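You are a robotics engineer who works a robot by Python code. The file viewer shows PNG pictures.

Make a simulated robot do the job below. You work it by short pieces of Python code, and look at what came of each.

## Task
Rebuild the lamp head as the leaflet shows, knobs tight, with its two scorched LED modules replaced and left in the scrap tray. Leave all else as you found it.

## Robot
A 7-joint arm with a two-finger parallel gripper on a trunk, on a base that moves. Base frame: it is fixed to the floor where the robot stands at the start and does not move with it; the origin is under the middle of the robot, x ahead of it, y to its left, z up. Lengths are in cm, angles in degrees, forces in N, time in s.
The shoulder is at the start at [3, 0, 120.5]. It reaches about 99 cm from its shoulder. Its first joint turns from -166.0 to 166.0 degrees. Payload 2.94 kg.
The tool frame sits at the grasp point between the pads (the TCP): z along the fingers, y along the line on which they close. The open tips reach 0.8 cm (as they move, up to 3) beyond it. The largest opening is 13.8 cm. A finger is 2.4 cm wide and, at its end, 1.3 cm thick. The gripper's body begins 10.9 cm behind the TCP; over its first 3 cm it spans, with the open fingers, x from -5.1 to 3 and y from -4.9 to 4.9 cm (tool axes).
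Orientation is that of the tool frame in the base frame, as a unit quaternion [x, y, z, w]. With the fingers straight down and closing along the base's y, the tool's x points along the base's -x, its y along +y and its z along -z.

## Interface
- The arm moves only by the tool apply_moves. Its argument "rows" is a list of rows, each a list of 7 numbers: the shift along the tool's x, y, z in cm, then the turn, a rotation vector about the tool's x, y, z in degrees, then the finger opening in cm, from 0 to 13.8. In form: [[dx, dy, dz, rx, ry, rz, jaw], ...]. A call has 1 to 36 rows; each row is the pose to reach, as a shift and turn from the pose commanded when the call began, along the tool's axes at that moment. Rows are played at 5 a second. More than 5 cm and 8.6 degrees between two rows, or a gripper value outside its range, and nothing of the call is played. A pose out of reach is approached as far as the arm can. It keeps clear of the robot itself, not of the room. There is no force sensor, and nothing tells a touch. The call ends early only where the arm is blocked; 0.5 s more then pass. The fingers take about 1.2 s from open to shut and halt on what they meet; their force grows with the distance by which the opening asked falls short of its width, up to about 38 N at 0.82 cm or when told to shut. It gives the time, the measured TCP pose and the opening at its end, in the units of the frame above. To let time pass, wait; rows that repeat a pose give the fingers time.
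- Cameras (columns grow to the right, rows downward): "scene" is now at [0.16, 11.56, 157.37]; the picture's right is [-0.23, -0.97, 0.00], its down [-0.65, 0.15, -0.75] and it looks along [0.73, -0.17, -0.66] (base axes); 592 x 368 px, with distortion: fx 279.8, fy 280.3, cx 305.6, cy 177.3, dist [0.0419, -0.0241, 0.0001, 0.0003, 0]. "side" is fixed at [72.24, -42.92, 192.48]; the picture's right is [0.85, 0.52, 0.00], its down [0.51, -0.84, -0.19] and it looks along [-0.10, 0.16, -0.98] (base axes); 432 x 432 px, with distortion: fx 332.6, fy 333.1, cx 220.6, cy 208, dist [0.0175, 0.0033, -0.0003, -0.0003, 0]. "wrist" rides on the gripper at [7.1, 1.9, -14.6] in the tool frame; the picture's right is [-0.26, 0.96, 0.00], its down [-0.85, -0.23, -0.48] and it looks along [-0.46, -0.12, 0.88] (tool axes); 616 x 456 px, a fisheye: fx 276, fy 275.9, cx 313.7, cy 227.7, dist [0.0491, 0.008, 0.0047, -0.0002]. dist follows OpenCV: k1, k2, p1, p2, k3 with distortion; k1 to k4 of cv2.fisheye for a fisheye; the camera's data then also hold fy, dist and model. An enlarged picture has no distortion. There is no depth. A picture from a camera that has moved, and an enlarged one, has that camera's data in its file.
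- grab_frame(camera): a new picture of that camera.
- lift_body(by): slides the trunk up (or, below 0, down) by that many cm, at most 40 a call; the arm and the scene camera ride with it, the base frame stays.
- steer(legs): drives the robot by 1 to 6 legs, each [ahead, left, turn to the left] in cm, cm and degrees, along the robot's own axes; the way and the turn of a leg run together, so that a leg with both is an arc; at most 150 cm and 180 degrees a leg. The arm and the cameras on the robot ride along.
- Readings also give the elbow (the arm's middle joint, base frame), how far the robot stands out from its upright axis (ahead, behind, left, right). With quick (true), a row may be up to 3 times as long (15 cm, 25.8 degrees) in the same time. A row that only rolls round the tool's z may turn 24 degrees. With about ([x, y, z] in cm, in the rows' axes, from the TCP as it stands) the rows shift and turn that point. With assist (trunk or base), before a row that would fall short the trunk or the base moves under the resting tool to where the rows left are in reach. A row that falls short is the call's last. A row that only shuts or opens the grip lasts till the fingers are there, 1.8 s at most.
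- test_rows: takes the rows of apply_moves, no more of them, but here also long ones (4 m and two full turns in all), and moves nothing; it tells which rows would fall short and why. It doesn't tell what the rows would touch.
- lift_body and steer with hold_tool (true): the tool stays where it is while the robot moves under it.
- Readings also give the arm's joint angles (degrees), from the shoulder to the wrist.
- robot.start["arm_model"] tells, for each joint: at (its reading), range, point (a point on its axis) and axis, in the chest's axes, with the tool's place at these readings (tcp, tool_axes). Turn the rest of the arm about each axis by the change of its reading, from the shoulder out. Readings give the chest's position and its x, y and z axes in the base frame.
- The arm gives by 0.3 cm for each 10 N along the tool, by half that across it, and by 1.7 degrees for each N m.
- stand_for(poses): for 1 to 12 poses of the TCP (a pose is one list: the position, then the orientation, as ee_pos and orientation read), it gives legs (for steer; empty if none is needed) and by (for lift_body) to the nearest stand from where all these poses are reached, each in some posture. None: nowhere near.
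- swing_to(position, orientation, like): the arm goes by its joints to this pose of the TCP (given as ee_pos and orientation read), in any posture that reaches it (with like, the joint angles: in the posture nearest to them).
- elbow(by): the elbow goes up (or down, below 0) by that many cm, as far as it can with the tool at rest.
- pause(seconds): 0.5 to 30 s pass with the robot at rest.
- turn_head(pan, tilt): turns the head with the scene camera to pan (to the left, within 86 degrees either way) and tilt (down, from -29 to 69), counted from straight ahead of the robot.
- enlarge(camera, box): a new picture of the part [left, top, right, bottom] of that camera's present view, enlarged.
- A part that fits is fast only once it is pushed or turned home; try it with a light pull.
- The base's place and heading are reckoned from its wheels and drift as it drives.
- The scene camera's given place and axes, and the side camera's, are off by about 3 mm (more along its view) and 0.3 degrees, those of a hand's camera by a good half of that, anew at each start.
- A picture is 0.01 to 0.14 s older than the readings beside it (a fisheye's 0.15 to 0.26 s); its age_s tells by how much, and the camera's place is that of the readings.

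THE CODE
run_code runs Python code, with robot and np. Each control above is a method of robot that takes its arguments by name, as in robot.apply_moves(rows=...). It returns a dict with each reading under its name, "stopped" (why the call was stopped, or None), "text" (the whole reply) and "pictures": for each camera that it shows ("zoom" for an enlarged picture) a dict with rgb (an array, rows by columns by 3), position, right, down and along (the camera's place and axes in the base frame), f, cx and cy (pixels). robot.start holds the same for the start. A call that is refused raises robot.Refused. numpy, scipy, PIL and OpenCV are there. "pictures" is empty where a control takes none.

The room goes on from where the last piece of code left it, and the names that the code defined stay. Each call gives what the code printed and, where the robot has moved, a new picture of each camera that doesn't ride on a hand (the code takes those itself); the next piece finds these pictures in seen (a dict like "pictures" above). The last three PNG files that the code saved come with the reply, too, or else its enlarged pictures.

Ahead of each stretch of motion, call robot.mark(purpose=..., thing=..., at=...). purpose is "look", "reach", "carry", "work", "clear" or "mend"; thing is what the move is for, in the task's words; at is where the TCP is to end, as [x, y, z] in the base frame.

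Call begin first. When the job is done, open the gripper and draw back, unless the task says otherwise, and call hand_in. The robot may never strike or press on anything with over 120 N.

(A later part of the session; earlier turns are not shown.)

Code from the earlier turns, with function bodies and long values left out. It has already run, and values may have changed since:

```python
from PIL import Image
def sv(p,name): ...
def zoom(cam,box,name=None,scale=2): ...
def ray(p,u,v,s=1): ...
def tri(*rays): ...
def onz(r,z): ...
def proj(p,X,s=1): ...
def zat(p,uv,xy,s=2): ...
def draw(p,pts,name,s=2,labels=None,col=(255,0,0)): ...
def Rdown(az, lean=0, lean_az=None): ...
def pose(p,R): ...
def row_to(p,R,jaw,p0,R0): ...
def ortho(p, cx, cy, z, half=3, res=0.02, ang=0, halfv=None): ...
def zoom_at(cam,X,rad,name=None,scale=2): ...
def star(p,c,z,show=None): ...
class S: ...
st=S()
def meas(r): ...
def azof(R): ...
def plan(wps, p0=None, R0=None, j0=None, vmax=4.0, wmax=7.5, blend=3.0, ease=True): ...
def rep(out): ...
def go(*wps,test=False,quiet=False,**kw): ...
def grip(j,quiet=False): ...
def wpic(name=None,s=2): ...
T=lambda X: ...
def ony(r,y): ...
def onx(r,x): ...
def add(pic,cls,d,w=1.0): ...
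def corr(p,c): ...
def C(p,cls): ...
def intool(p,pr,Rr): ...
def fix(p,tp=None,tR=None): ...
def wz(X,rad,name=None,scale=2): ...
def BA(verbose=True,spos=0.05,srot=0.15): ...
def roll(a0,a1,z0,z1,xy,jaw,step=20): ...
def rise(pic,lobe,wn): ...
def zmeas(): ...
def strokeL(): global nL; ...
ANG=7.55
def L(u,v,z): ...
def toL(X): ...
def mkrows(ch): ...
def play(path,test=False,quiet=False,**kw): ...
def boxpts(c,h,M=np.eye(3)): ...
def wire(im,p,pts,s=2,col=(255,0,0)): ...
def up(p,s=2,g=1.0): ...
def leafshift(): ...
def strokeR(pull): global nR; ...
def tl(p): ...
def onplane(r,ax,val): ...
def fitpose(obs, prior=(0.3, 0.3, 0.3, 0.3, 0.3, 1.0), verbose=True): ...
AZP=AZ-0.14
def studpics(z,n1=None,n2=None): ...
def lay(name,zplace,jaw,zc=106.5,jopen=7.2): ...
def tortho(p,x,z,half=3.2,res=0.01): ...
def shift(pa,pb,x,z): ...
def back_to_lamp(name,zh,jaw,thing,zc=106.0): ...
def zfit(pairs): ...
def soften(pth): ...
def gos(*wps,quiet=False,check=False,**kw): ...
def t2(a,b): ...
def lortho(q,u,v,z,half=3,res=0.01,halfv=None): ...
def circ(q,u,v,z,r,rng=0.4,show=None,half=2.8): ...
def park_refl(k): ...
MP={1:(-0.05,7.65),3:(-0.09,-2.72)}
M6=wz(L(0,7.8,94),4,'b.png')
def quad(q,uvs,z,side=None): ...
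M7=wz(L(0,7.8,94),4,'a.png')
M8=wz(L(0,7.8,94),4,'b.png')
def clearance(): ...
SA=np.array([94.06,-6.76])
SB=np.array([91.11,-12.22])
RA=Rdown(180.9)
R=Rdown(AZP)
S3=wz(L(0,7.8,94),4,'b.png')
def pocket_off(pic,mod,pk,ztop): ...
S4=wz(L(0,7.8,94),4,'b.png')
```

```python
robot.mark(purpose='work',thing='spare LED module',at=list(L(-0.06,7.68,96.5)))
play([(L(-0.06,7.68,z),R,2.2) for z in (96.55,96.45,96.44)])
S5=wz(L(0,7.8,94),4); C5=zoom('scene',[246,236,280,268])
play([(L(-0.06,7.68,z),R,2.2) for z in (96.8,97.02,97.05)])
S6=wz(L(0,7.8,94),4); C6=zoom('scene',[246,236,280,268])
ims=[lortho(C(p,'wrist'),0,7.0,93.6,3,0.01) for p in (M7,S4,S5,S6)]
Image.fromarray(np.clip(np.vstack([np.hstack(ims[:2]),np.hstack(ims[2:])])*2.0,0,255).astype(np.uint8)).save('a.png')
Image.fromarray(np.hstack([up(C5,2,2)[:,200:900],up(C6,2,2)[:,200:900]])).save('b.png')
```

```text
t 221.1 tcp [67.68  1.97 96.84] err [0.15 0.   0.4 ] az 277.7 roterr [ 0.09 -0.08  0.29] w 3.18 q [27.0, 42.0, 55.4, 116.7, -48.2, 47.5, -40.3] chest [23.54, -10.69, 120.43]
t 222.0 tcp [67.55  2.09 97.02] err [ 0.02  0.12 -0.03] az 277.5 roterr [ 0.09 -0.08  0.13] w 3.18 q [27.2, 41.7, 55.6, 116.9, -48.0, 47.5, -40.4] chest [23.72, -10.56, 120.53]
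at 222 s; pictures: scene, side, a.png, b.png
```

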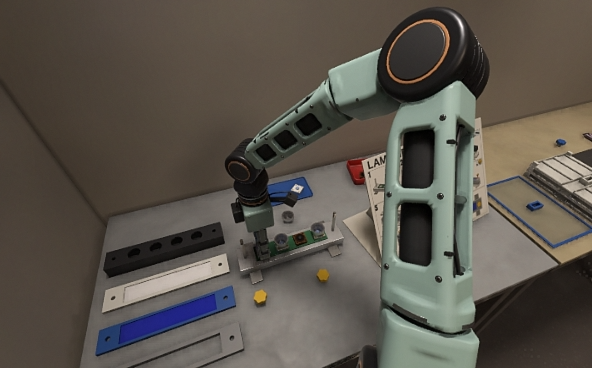

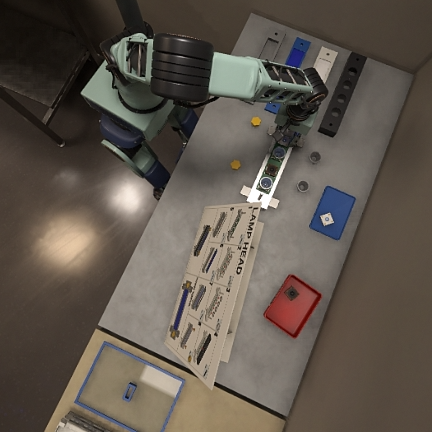

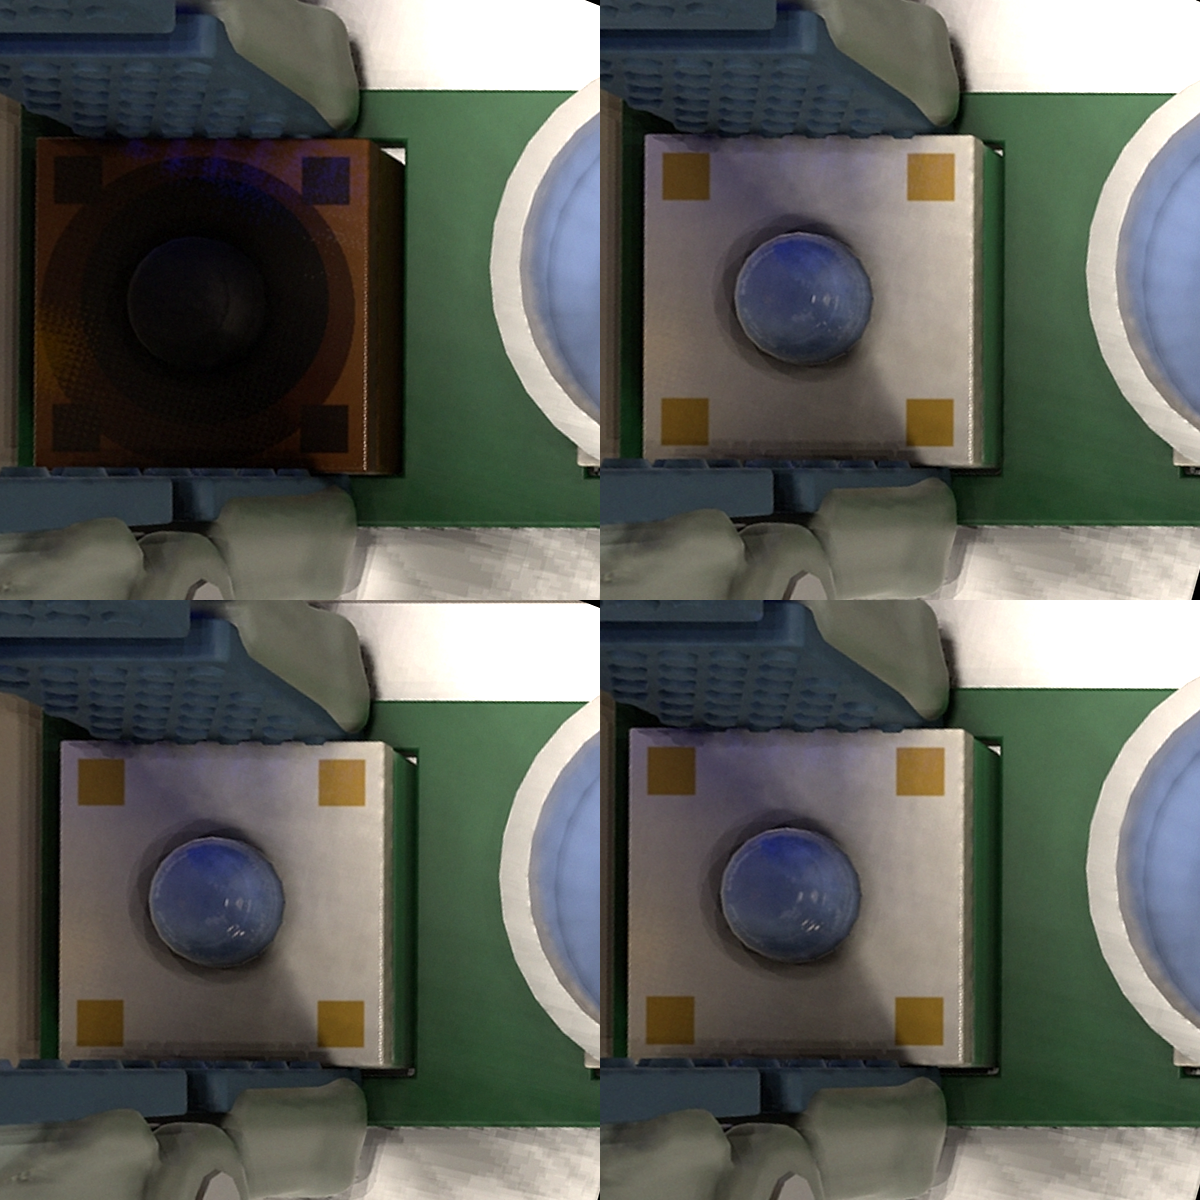

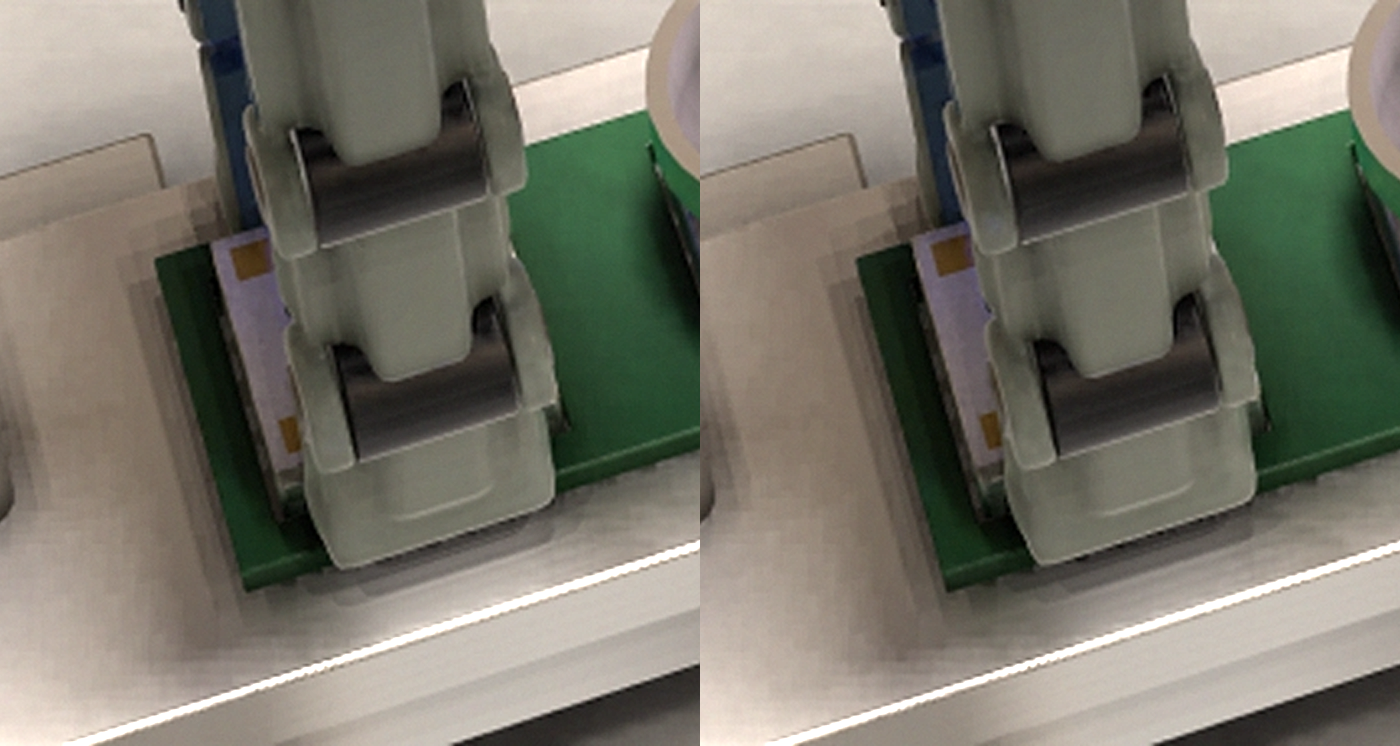

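```python
play([(L(-0.06,7.68,96.8),R,2.2)],quiet=True)
robot.mark(purpose='clear',thing='spare LED module',at=list(L(-0.06,7.68,101)))
grip(4.3)
S7=wz(L(0,7.8,94),4,'a.png')
robot.mark(purpose='reach',thing='second scorched LED module',at=list(L(*MP[3],96.85)))
MP[3]=(-0.12,-2.73)
gos((L(-0.06,7.68,101.5),R,4.3,1.8),(L(*MP[3],101.5),R,4.3,3),(L(*MP[3],98.6),R,4.3,1.2),(L(*MP[3],98.2),R,4.3,0.3),blend=1.5)
M9=wz(L(0,-2.6,94),4,'b.png'); Cm=zoom_at('scene',L(0,5.2,95),5,'c.png')
```

```text
t 222.9 tcp [67.62  2.08 96.85] err [0.09 0.11 0.05] az 277.7 roterr [ 0.09 -0.08  0.29] w 4.28 q [27.0, 41.9, 55.3, 116.9, -48.2, 47.3, -40.2] chest [23.71, -10.56, 120.54]
t 225.4 tcp [68.92 -8.22 98.14] err [ 0.09  0.14 -0.06] az 277.5 roterr [0.16 0.01 0.13] w 4.28 q [43.4, 40.9, 58.4, 117.7, -47.5, 48.9, -54.4] chest [23.72, -10.56, 120.58]
at 225 s; pictures: scene, side, a.png, b.png, c.png
```

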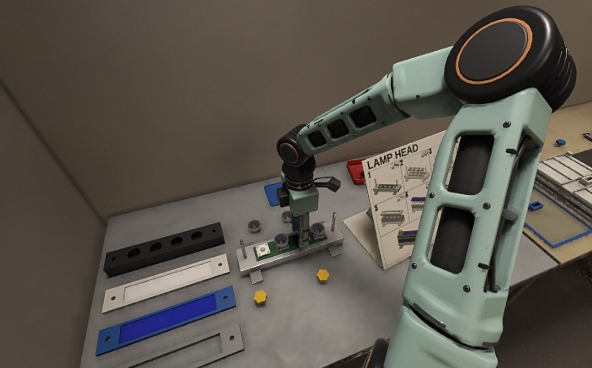

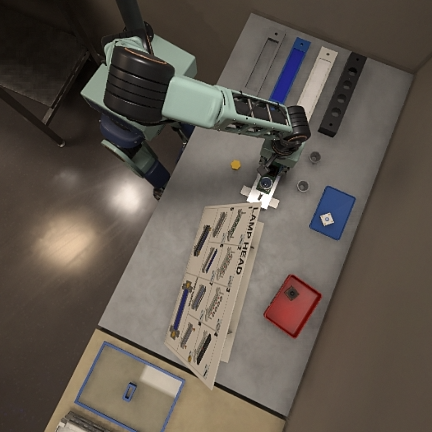

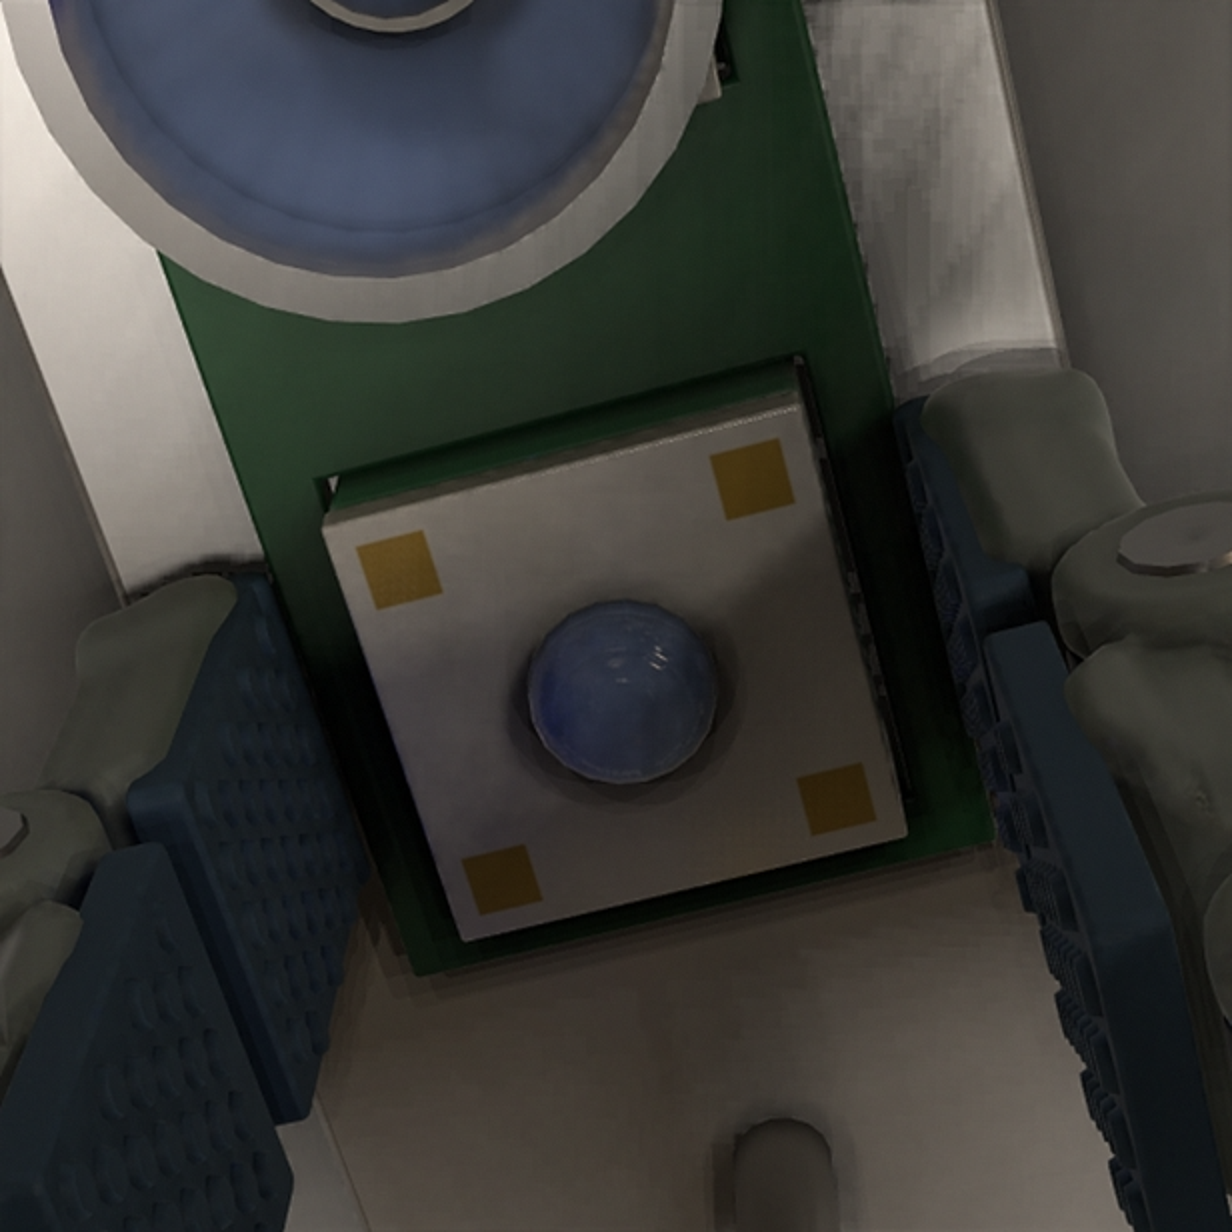

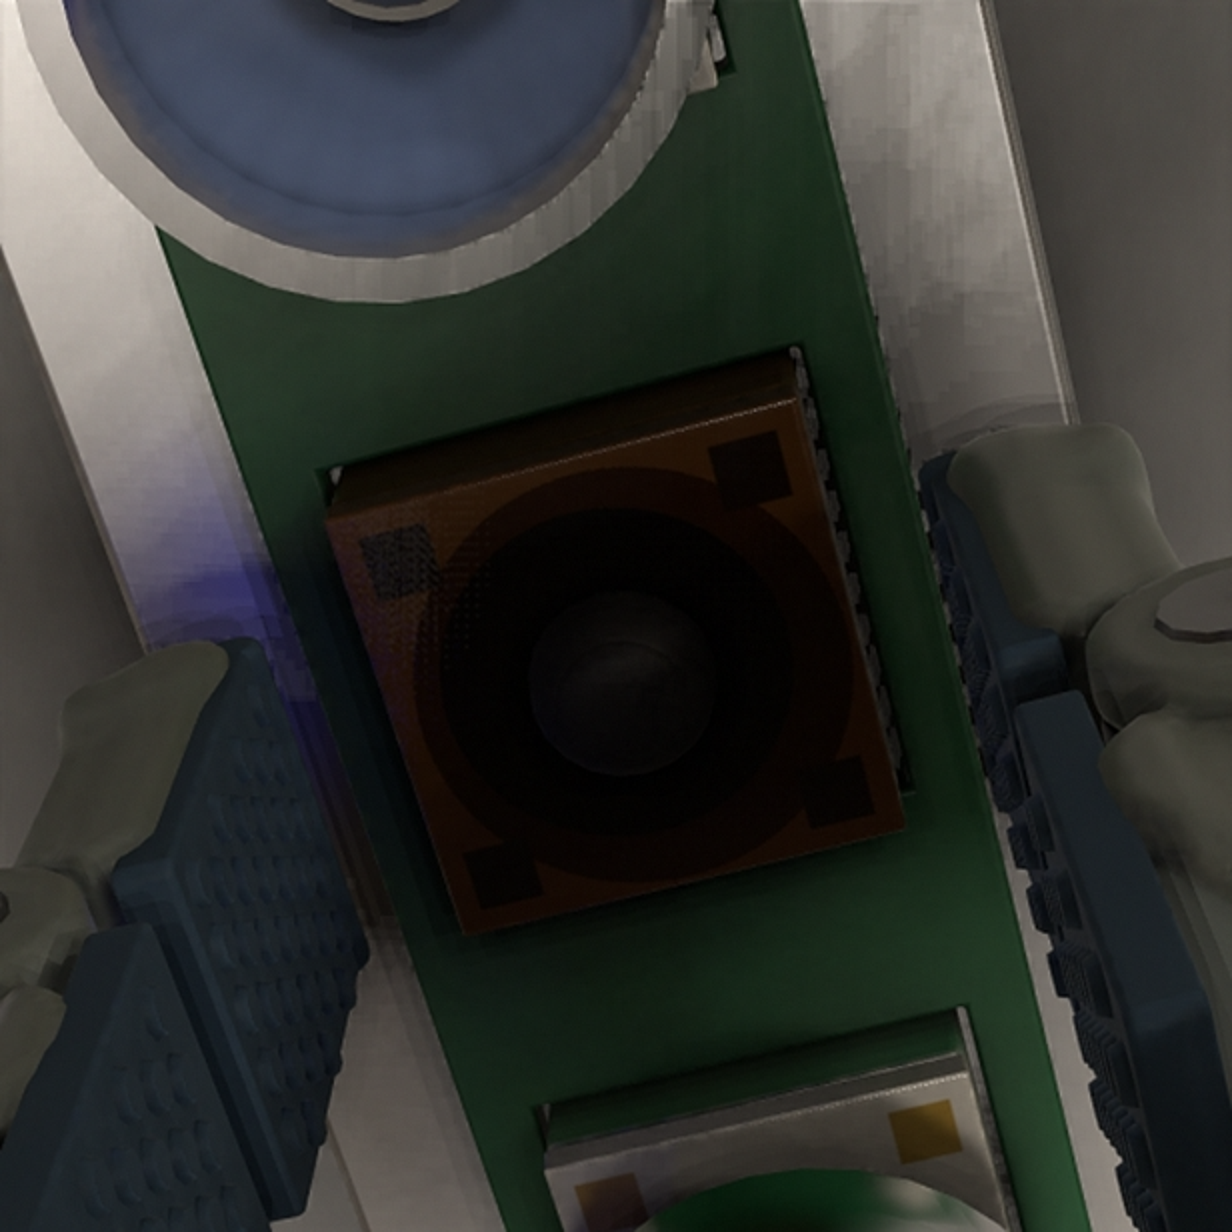

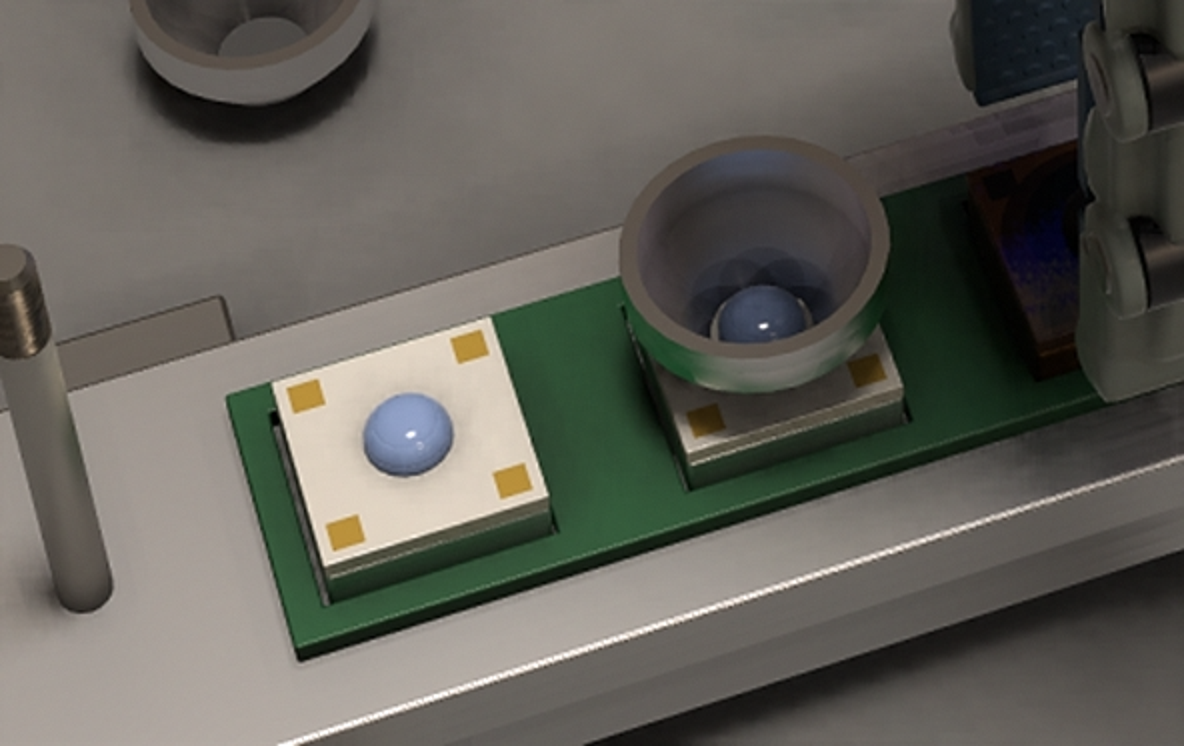

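```python
d=pocket_off(M9,[(327,518),(797,400),(903,829),(463,936)],[(315,469),(803,345)],94.4)
c=quad(C(M9,'wrist'),[(327,518),(797,400),(903,829),(463,936)],94.4)[0]
assert np.abs(c-MP[3]).max()<0.2
MP[3]=(c[0]+0.04,c[1])
Tz=zoom_at('side',[94,-39.5,91],9,'a.png')
go((L(*MP[3],96.87),R,4.2,0.6))
grip(2.2)
M10=wz(L(0,-2.6,94),4)
RS2=Rdown(125,15,-22); SC2=np.array([93.3,-42.2,94.5])
robot.mark(purpose='carry',thing='second scorched LED module',at=list(SC2))
wp=[(L(*MP[3],98),R,2.2,0.6),(L(*MP[3],102.5),Rdown(AZP-4),2.2,1.8),([81,-7,106],Rdown(225),2.2),([91,-22,106],Rdown(170,10,-22),2.2),([SC2[0],SC2[1],103],RS2,2.2,3),([SC2[0],SC2[1],98.5],RS2,2.2,1.5)]
gos(*wp,wmax=8.0,blend=3,check=True)
print(clearance(),leafshift())
T3=wz([94,-40,91],8,'b.png')
```

```text
module [-0.06 -2.75] -0.68 3.158 pocket [-0.07 -2.74] 3.385 move by [-0.01  0.01]
t 226.6 tcp [68.91 -8.11 96.87] err [-0.03  0.26  0.  ] az 277.7 roterr [0.   0.   0.29] w 4.28 q [42.2, 42.0, 56.6, 118.0, -49.0, 47.4, -53.3] chest [23.71, -10.56, 120.58]
t 227.3 tcp [68.93 -8.24 96.89] err [-0.01  0.13  0.02] az 277.5 roterr [0.   0.   0.13] w 3.2 q [42.1, 42.1, 56.6, 117.8, -49.0, 47.5, -53.4] chest [23.72, -10.56, 120.58]
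every row is in reach
t 233.7 tcp [ 93.57 -41.91  98.57] err [0.27 0.29 0.07] az 124.3 roterr [-0.09 -0.23  0.22] w 3.2 q [35.1, 62.5, 22.2, 51.7, -22.7, 53.9, 39.3] chest [23.71, -10.56, 120.58]
(array([ 54.94, -28.48, 134.14]), array([ 86.77, -39.56, 124.77]), array([24.5, 11.3, 12.1])) [-0.01  0.  ]
at 234 s; pictures: scene, side, a.png, b.png
```

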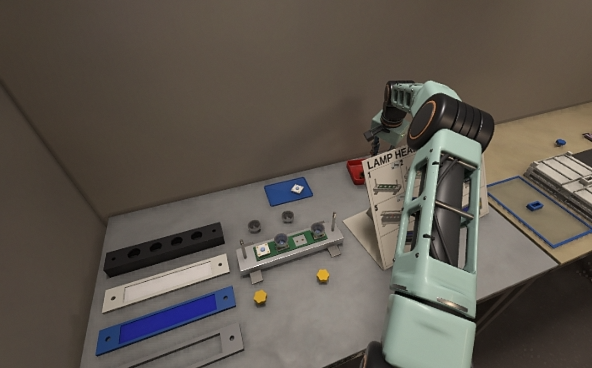

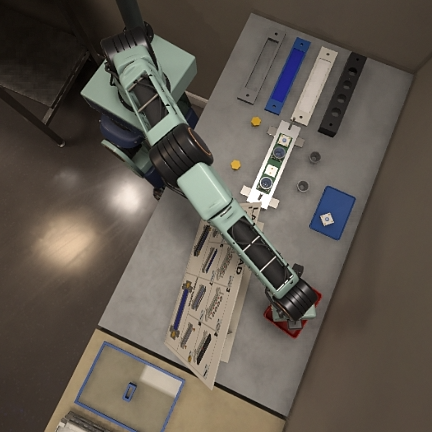

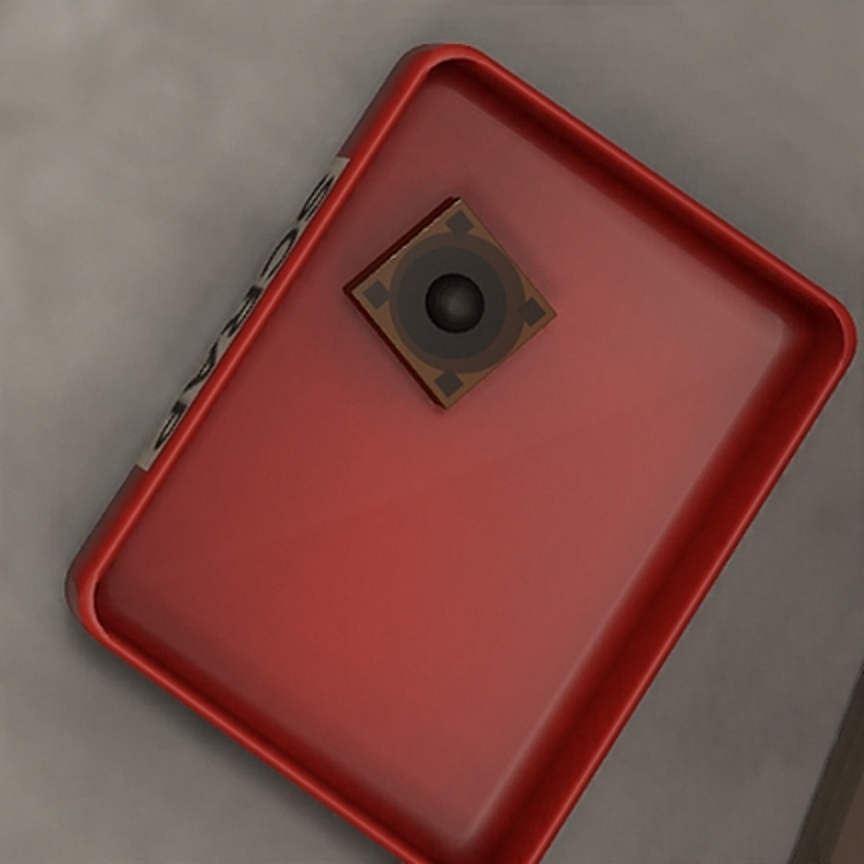

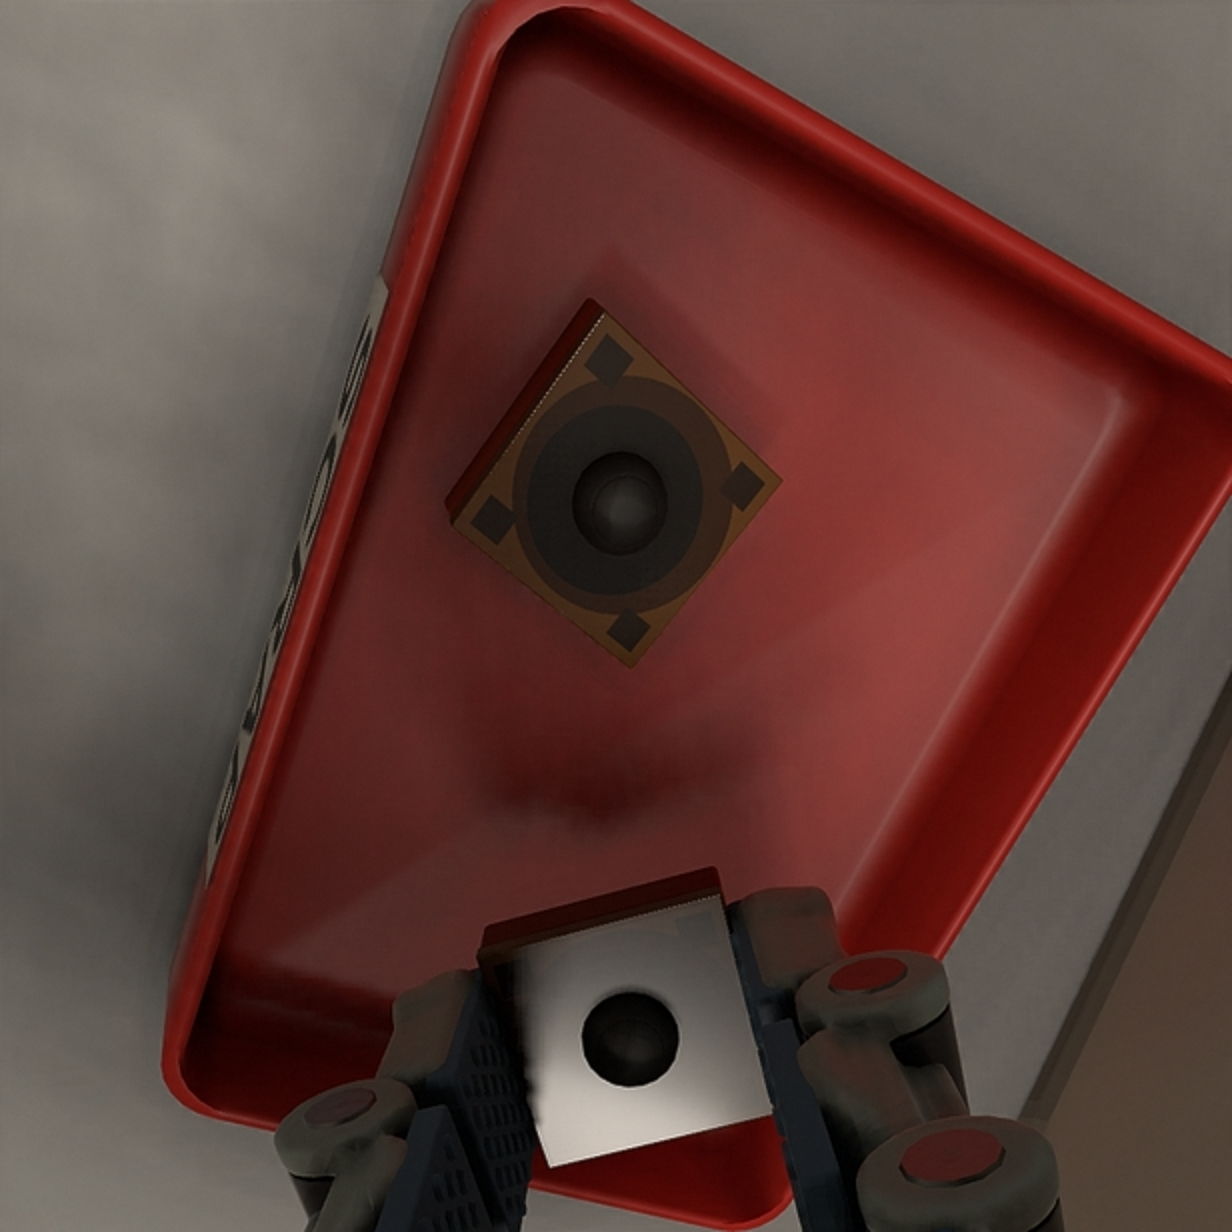

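```python
q=C(T3,'wrist')
m1=np.array([onz(ray(q,*uv,2),91.4) for uv in [(605,313),(783,482),(634,668),(453,524)]]); print(m1)
print('floor corner',onz(ray(q,265,955,2),90.3),'rim corners',onz(ray(q,185,1090,2),92.7),onz(ray(q,765,1215,2),92.7))
pts=np.array([SC2+RS2@[a,b,c] for a,b,c in [(1.6,1.6,3.65),(1.6,-1.6,3.65),(-1.6,1.6,3.65),(-1.6,-1.6,3.65),(1.2,3.4,3),(1.2,-3.4,3),(-1.2,3.4,3),(-1.2,-3.4,3)]]); print(pts)
assert np.linalg.norm(pts[:,None,:2]-m1[None,:,:2],axis=2).min()>0.7
go((SC2+[0,0,1.0],RS2,2.2,1.4),(SC2-[0,0,0.05],RS2,2.2,0.5))
print(clearance())
robot.mark(purpose='clear',thing='second scorched LED module',at=list(SC2+[0,0,6]))
grip(4.1)
RB2=Rdown(140.5)
robot.mark(purpose='reach',thing='second spare LED module',at=[*SB,93.87])
gos((SC2+[0,0,6.5],RS2,4.1,2),([92.5,-25,101],Rdown(134,6,-20),4.3),([*SB,99.5],RB2,4.3,3.5),([*SB,96.2],RB2,4.3,1.2),([*SB,95.8],RB2,4.3,0.3),blend=3,check=True)
print(leafshift())
S8=wz([*SB,91],5,'b.png'); Tz2=zoom_at('side',[94,-39.5,91],9,'a.png')
```

```text
[[ 91.83 -35.18  91.4 ]
 [ 94.81 -36.25  91.4 ]
 [ 93.74 -39.2   91.4 ]
 [ 90.75 -38.11  91.4 ]]
floor corner [ 89.91 -45.62  90.3 ] rim corners [ 88.96 -46.84  92.7 ] [ 99.11 -47.36  92.7 ]
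[[ 94.58 -40.33  90.85]
 [ 92.02 -42.19  90.4 ]
 [ 96.33 -42.92  91.55]
 [ 93.77 -44.78  91.1 ]
 [ 96.09 -39.55  91.82]
 [ 90.64 -43.49  90.86]
 [ 97.4  -41.49  92.34]
 [ 91.95 -45.43  91.38]]
t 235.1 tcp [ 93.51 -42.02  94.37] err [ 0.21  0.18 -0.08] az 124.3 roterr [-0.09 -0.23  0.22] w 3.2 q [35.5, 65.9, 23.1, 52.1, -25.1, 50.6, 40.4] chest [23.61, -10.58, 120.4]
(array([ 55.28, -28.88, 131.96]), array([ 86.77, -39.56, 120.72]), array([22.8,  8. , 11.3]))
t 235.7 tcp [ 93.5  -42.03  94.38] err [ 0.2   0.17 -0.07] az 124.3 roterr [-0.09 -0.23  0.22] w 4.1 q [35.5, 65.9, 23.1, 52.1, -25.1, 50.6, 40.4] chest [23.61, -10.57, 120.4]
every row is in reach
t 239.4 tcp [ 91.17 -11.96  95.76] err [ 0.06  0.26 -0.04] az 140.6 roterr [ 0.03 -0.25  0.09] w 4.2 q [14.3, 60.2, 26.2, 61.0, -25.2, 63.6, 50.8] chest [23.61, -10.57, 120.42]
[-0.01  0.01]
at 239 s; pictures: scene, side, b.png, a.png
```

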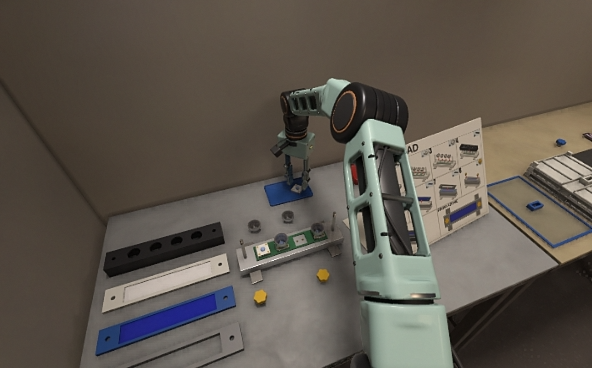

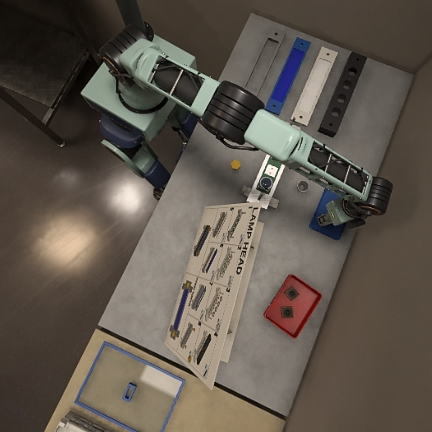

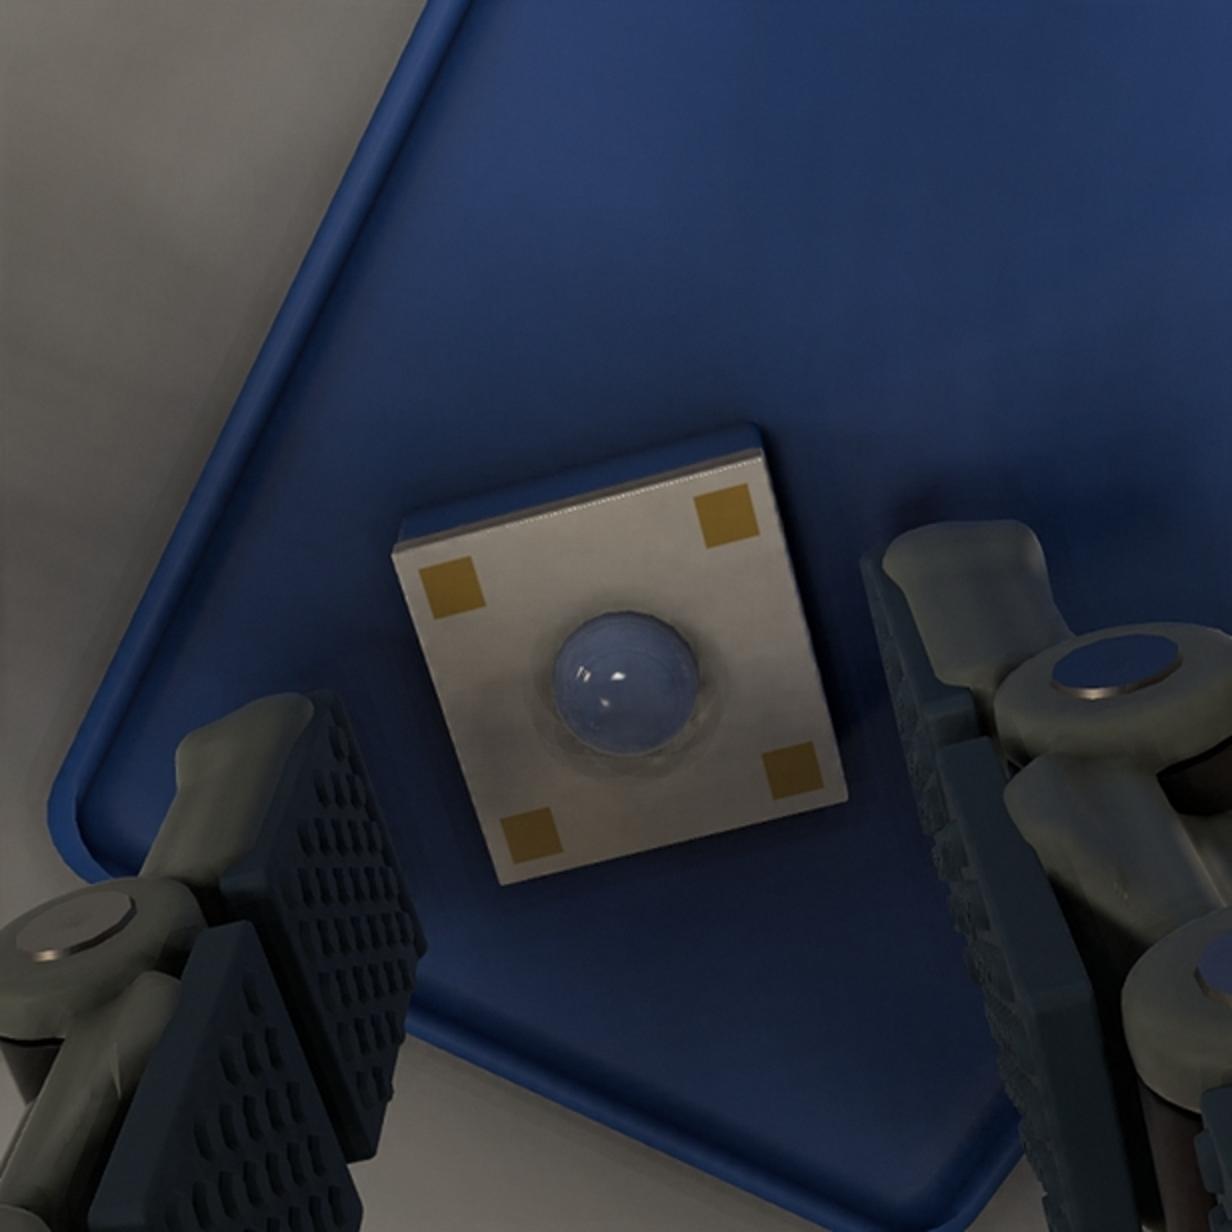

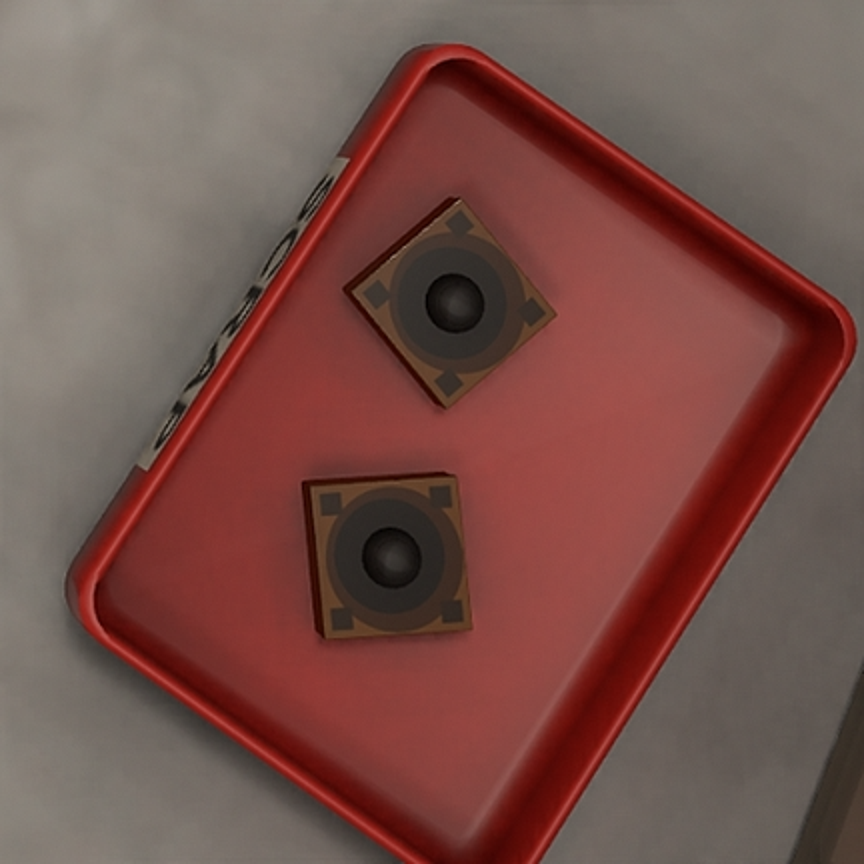

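```python
c,a,s=quad(C(S8,'wrist'),[(391,553),(763,456),(848,799),(501,886)],91.4); SB2=L(*c,0)[:2]; print(SB2,a+ANG,s)
assert np.linalg.norm(SB2-SB)<0.3
go(([*SB2,93.87],RB2,4.1,0.7))
grip(2.2)
robot.mark(purpose='carry',thing='second spare LED module',at=list(L(*MP[3],96.85)))
gos(([*SB2,97.5],Rdown(146),2.2,1.3),([84,-8,103.5],Rdown(200),2.2),(L(2.5,-2.7,103.5),Rdown(264),2.2),(L(-0.06,-2.72,101),R,2.2,1.5),(L(-0.06,-2.72,98.6),R,2.2,1.0),(L(-0.06,-2.72,98.2),R,2.2,0.25),wmax=8,blend=2.5,check=True)
S9=wz(L(0,-2.6,94),4,'b.png')
```

```text
[ 90.95 -12.12] 50.270169887648045 3.1498619538575023
t 240.6 tcp [ 91.04 -12.13  93.94] err [ 0.09 -0.01  0.07] az 140.6 roterr [ 0.03 -0.25  0.09] w 4.2 q [14.1, 61.4, 25.6, 61.9, -25.5, 61.5, 51.1] chest [23.61, -10.56, 120.42]
t 241.3 tcp [ 91.03 -12.14  93.93] err [ 0.08 -0.02  0.06] az 140.6 roterr [ 0.03 -0.25  0.09] w 3.2 q [14.1, 61.5, 25.6, 61.9, -25.5, 61.5, 51.1] chest [23.61, -10.57, 120.42]
every row is in reach
t 246.6 tcp [68.98 -8.12 98.17] err [ 0.09  0.22 -0.03] az 277.4 roterr [ 0.17 -0.15 -0.03] w 3.2 q [43.6, 41.3, 58.9, 117.5, -48.0, 49.3, -53.8] chest [23.66, -10.52, 120.59]
at 247 s; pictures: scene, side, b.png
```

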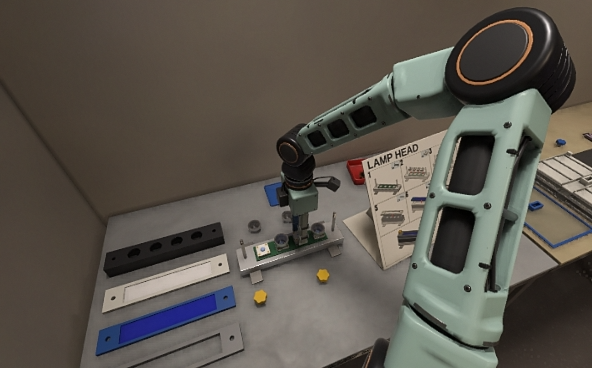

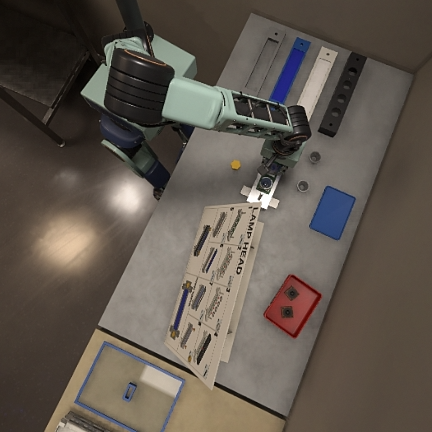

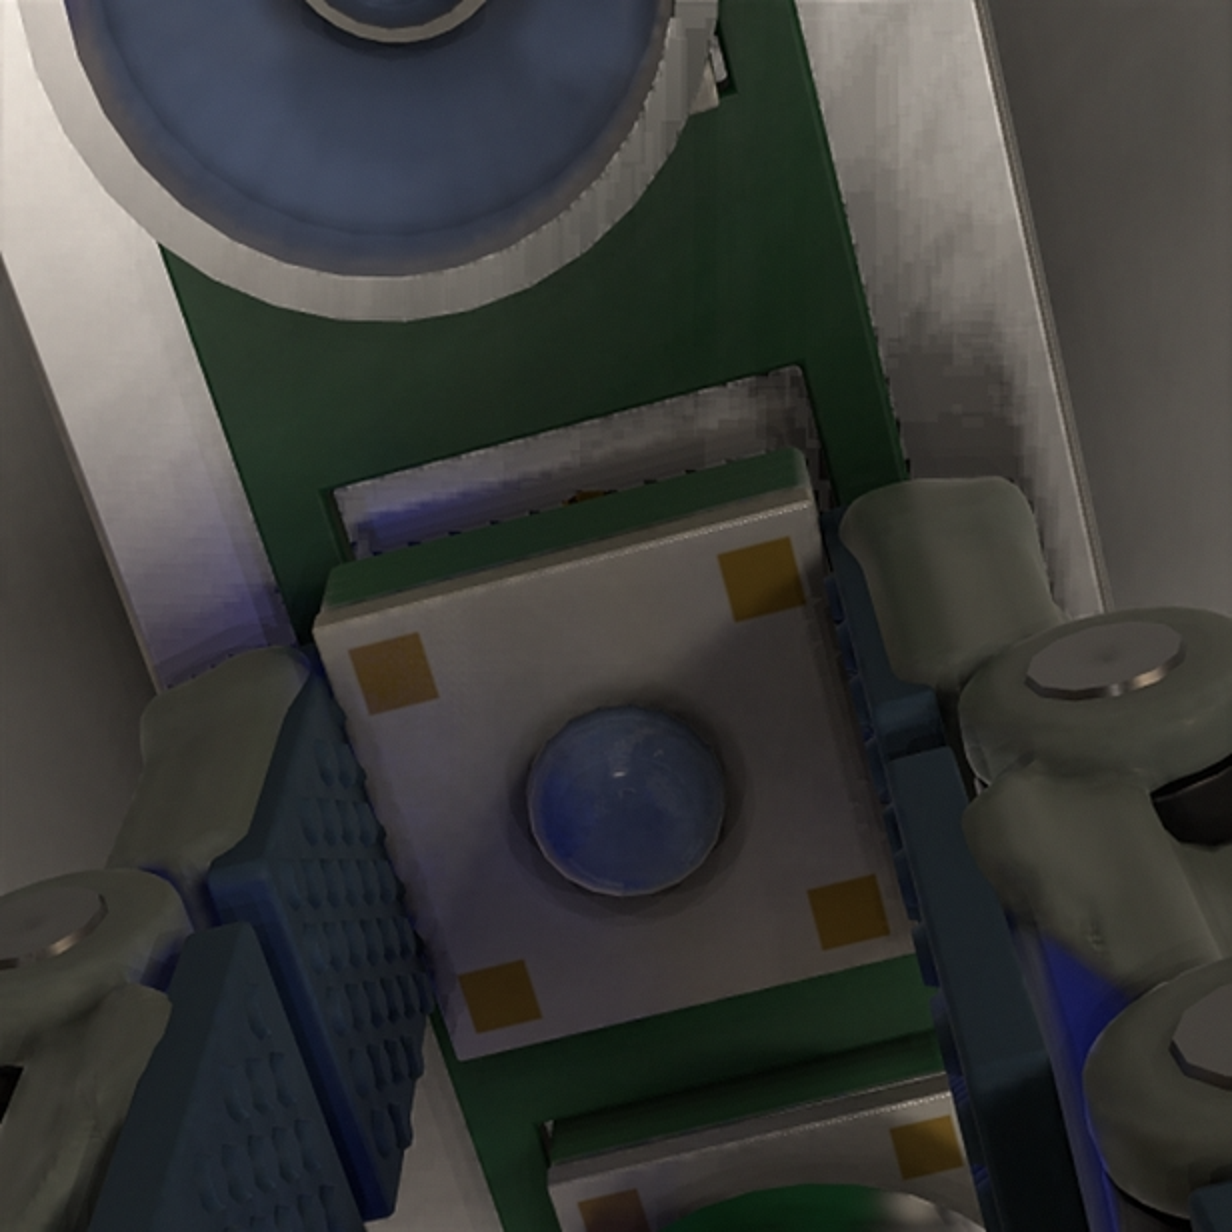

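```python
mod=[(313,630),(811,502),(923,952),(460,1062)]
for zt in (95.6,95.73): d=pocket_off(S9,mod,[(319,490),(806,363)],zt)
pocket_off(S4,[(311,511),(784,388),(893,819),(451,925)],[(305,468),(794,342)],94.4-0.1)
```

```text
module [-0.06 -2.59] -0.41 3.193 pocket [-0.12 -2.76] 3.399 move by [-0.06 -0.17]
module [-0.07 -2.65] -0.41 3.169 pocket [-0.12 -2.76] 3.399 move by [-0.04 -0.11]
module [-0.08  7.62] -0.34 3.153 pocket [-0.1   7.65] 3.347 move by [-0.03  0.03]
at 247 s; pictures: none, as the robot has not moved
```

```python
P3=(-0.09,-2.80)
play([(L(*P3,z),R,2.2) for z in (97.9,97.6,97.4,97.2,97.0,96.8,96.72,96.7)])
print(zmeas()-st.p[2])
S10=wz(L(0,-2.6,94),4,'b.png'); Cm=zoom_at('scene',L(0,-2.6,95),4,'c.png')
```

```text
t 248.3 tcp [69.02 -8.24 96.85] err [0.15 0.19 0.15] az 277.4 roterr [ 0.16  0.01 -0.03] w 3.2 q [42.4, 42.5, 57.0, 117.7, -49.6, 48.0, -52.9] chest [23.62, -10.53, 120.6]
0.08499999999999375
at 248 s; pictures: scene, side, b.png, c.png
```

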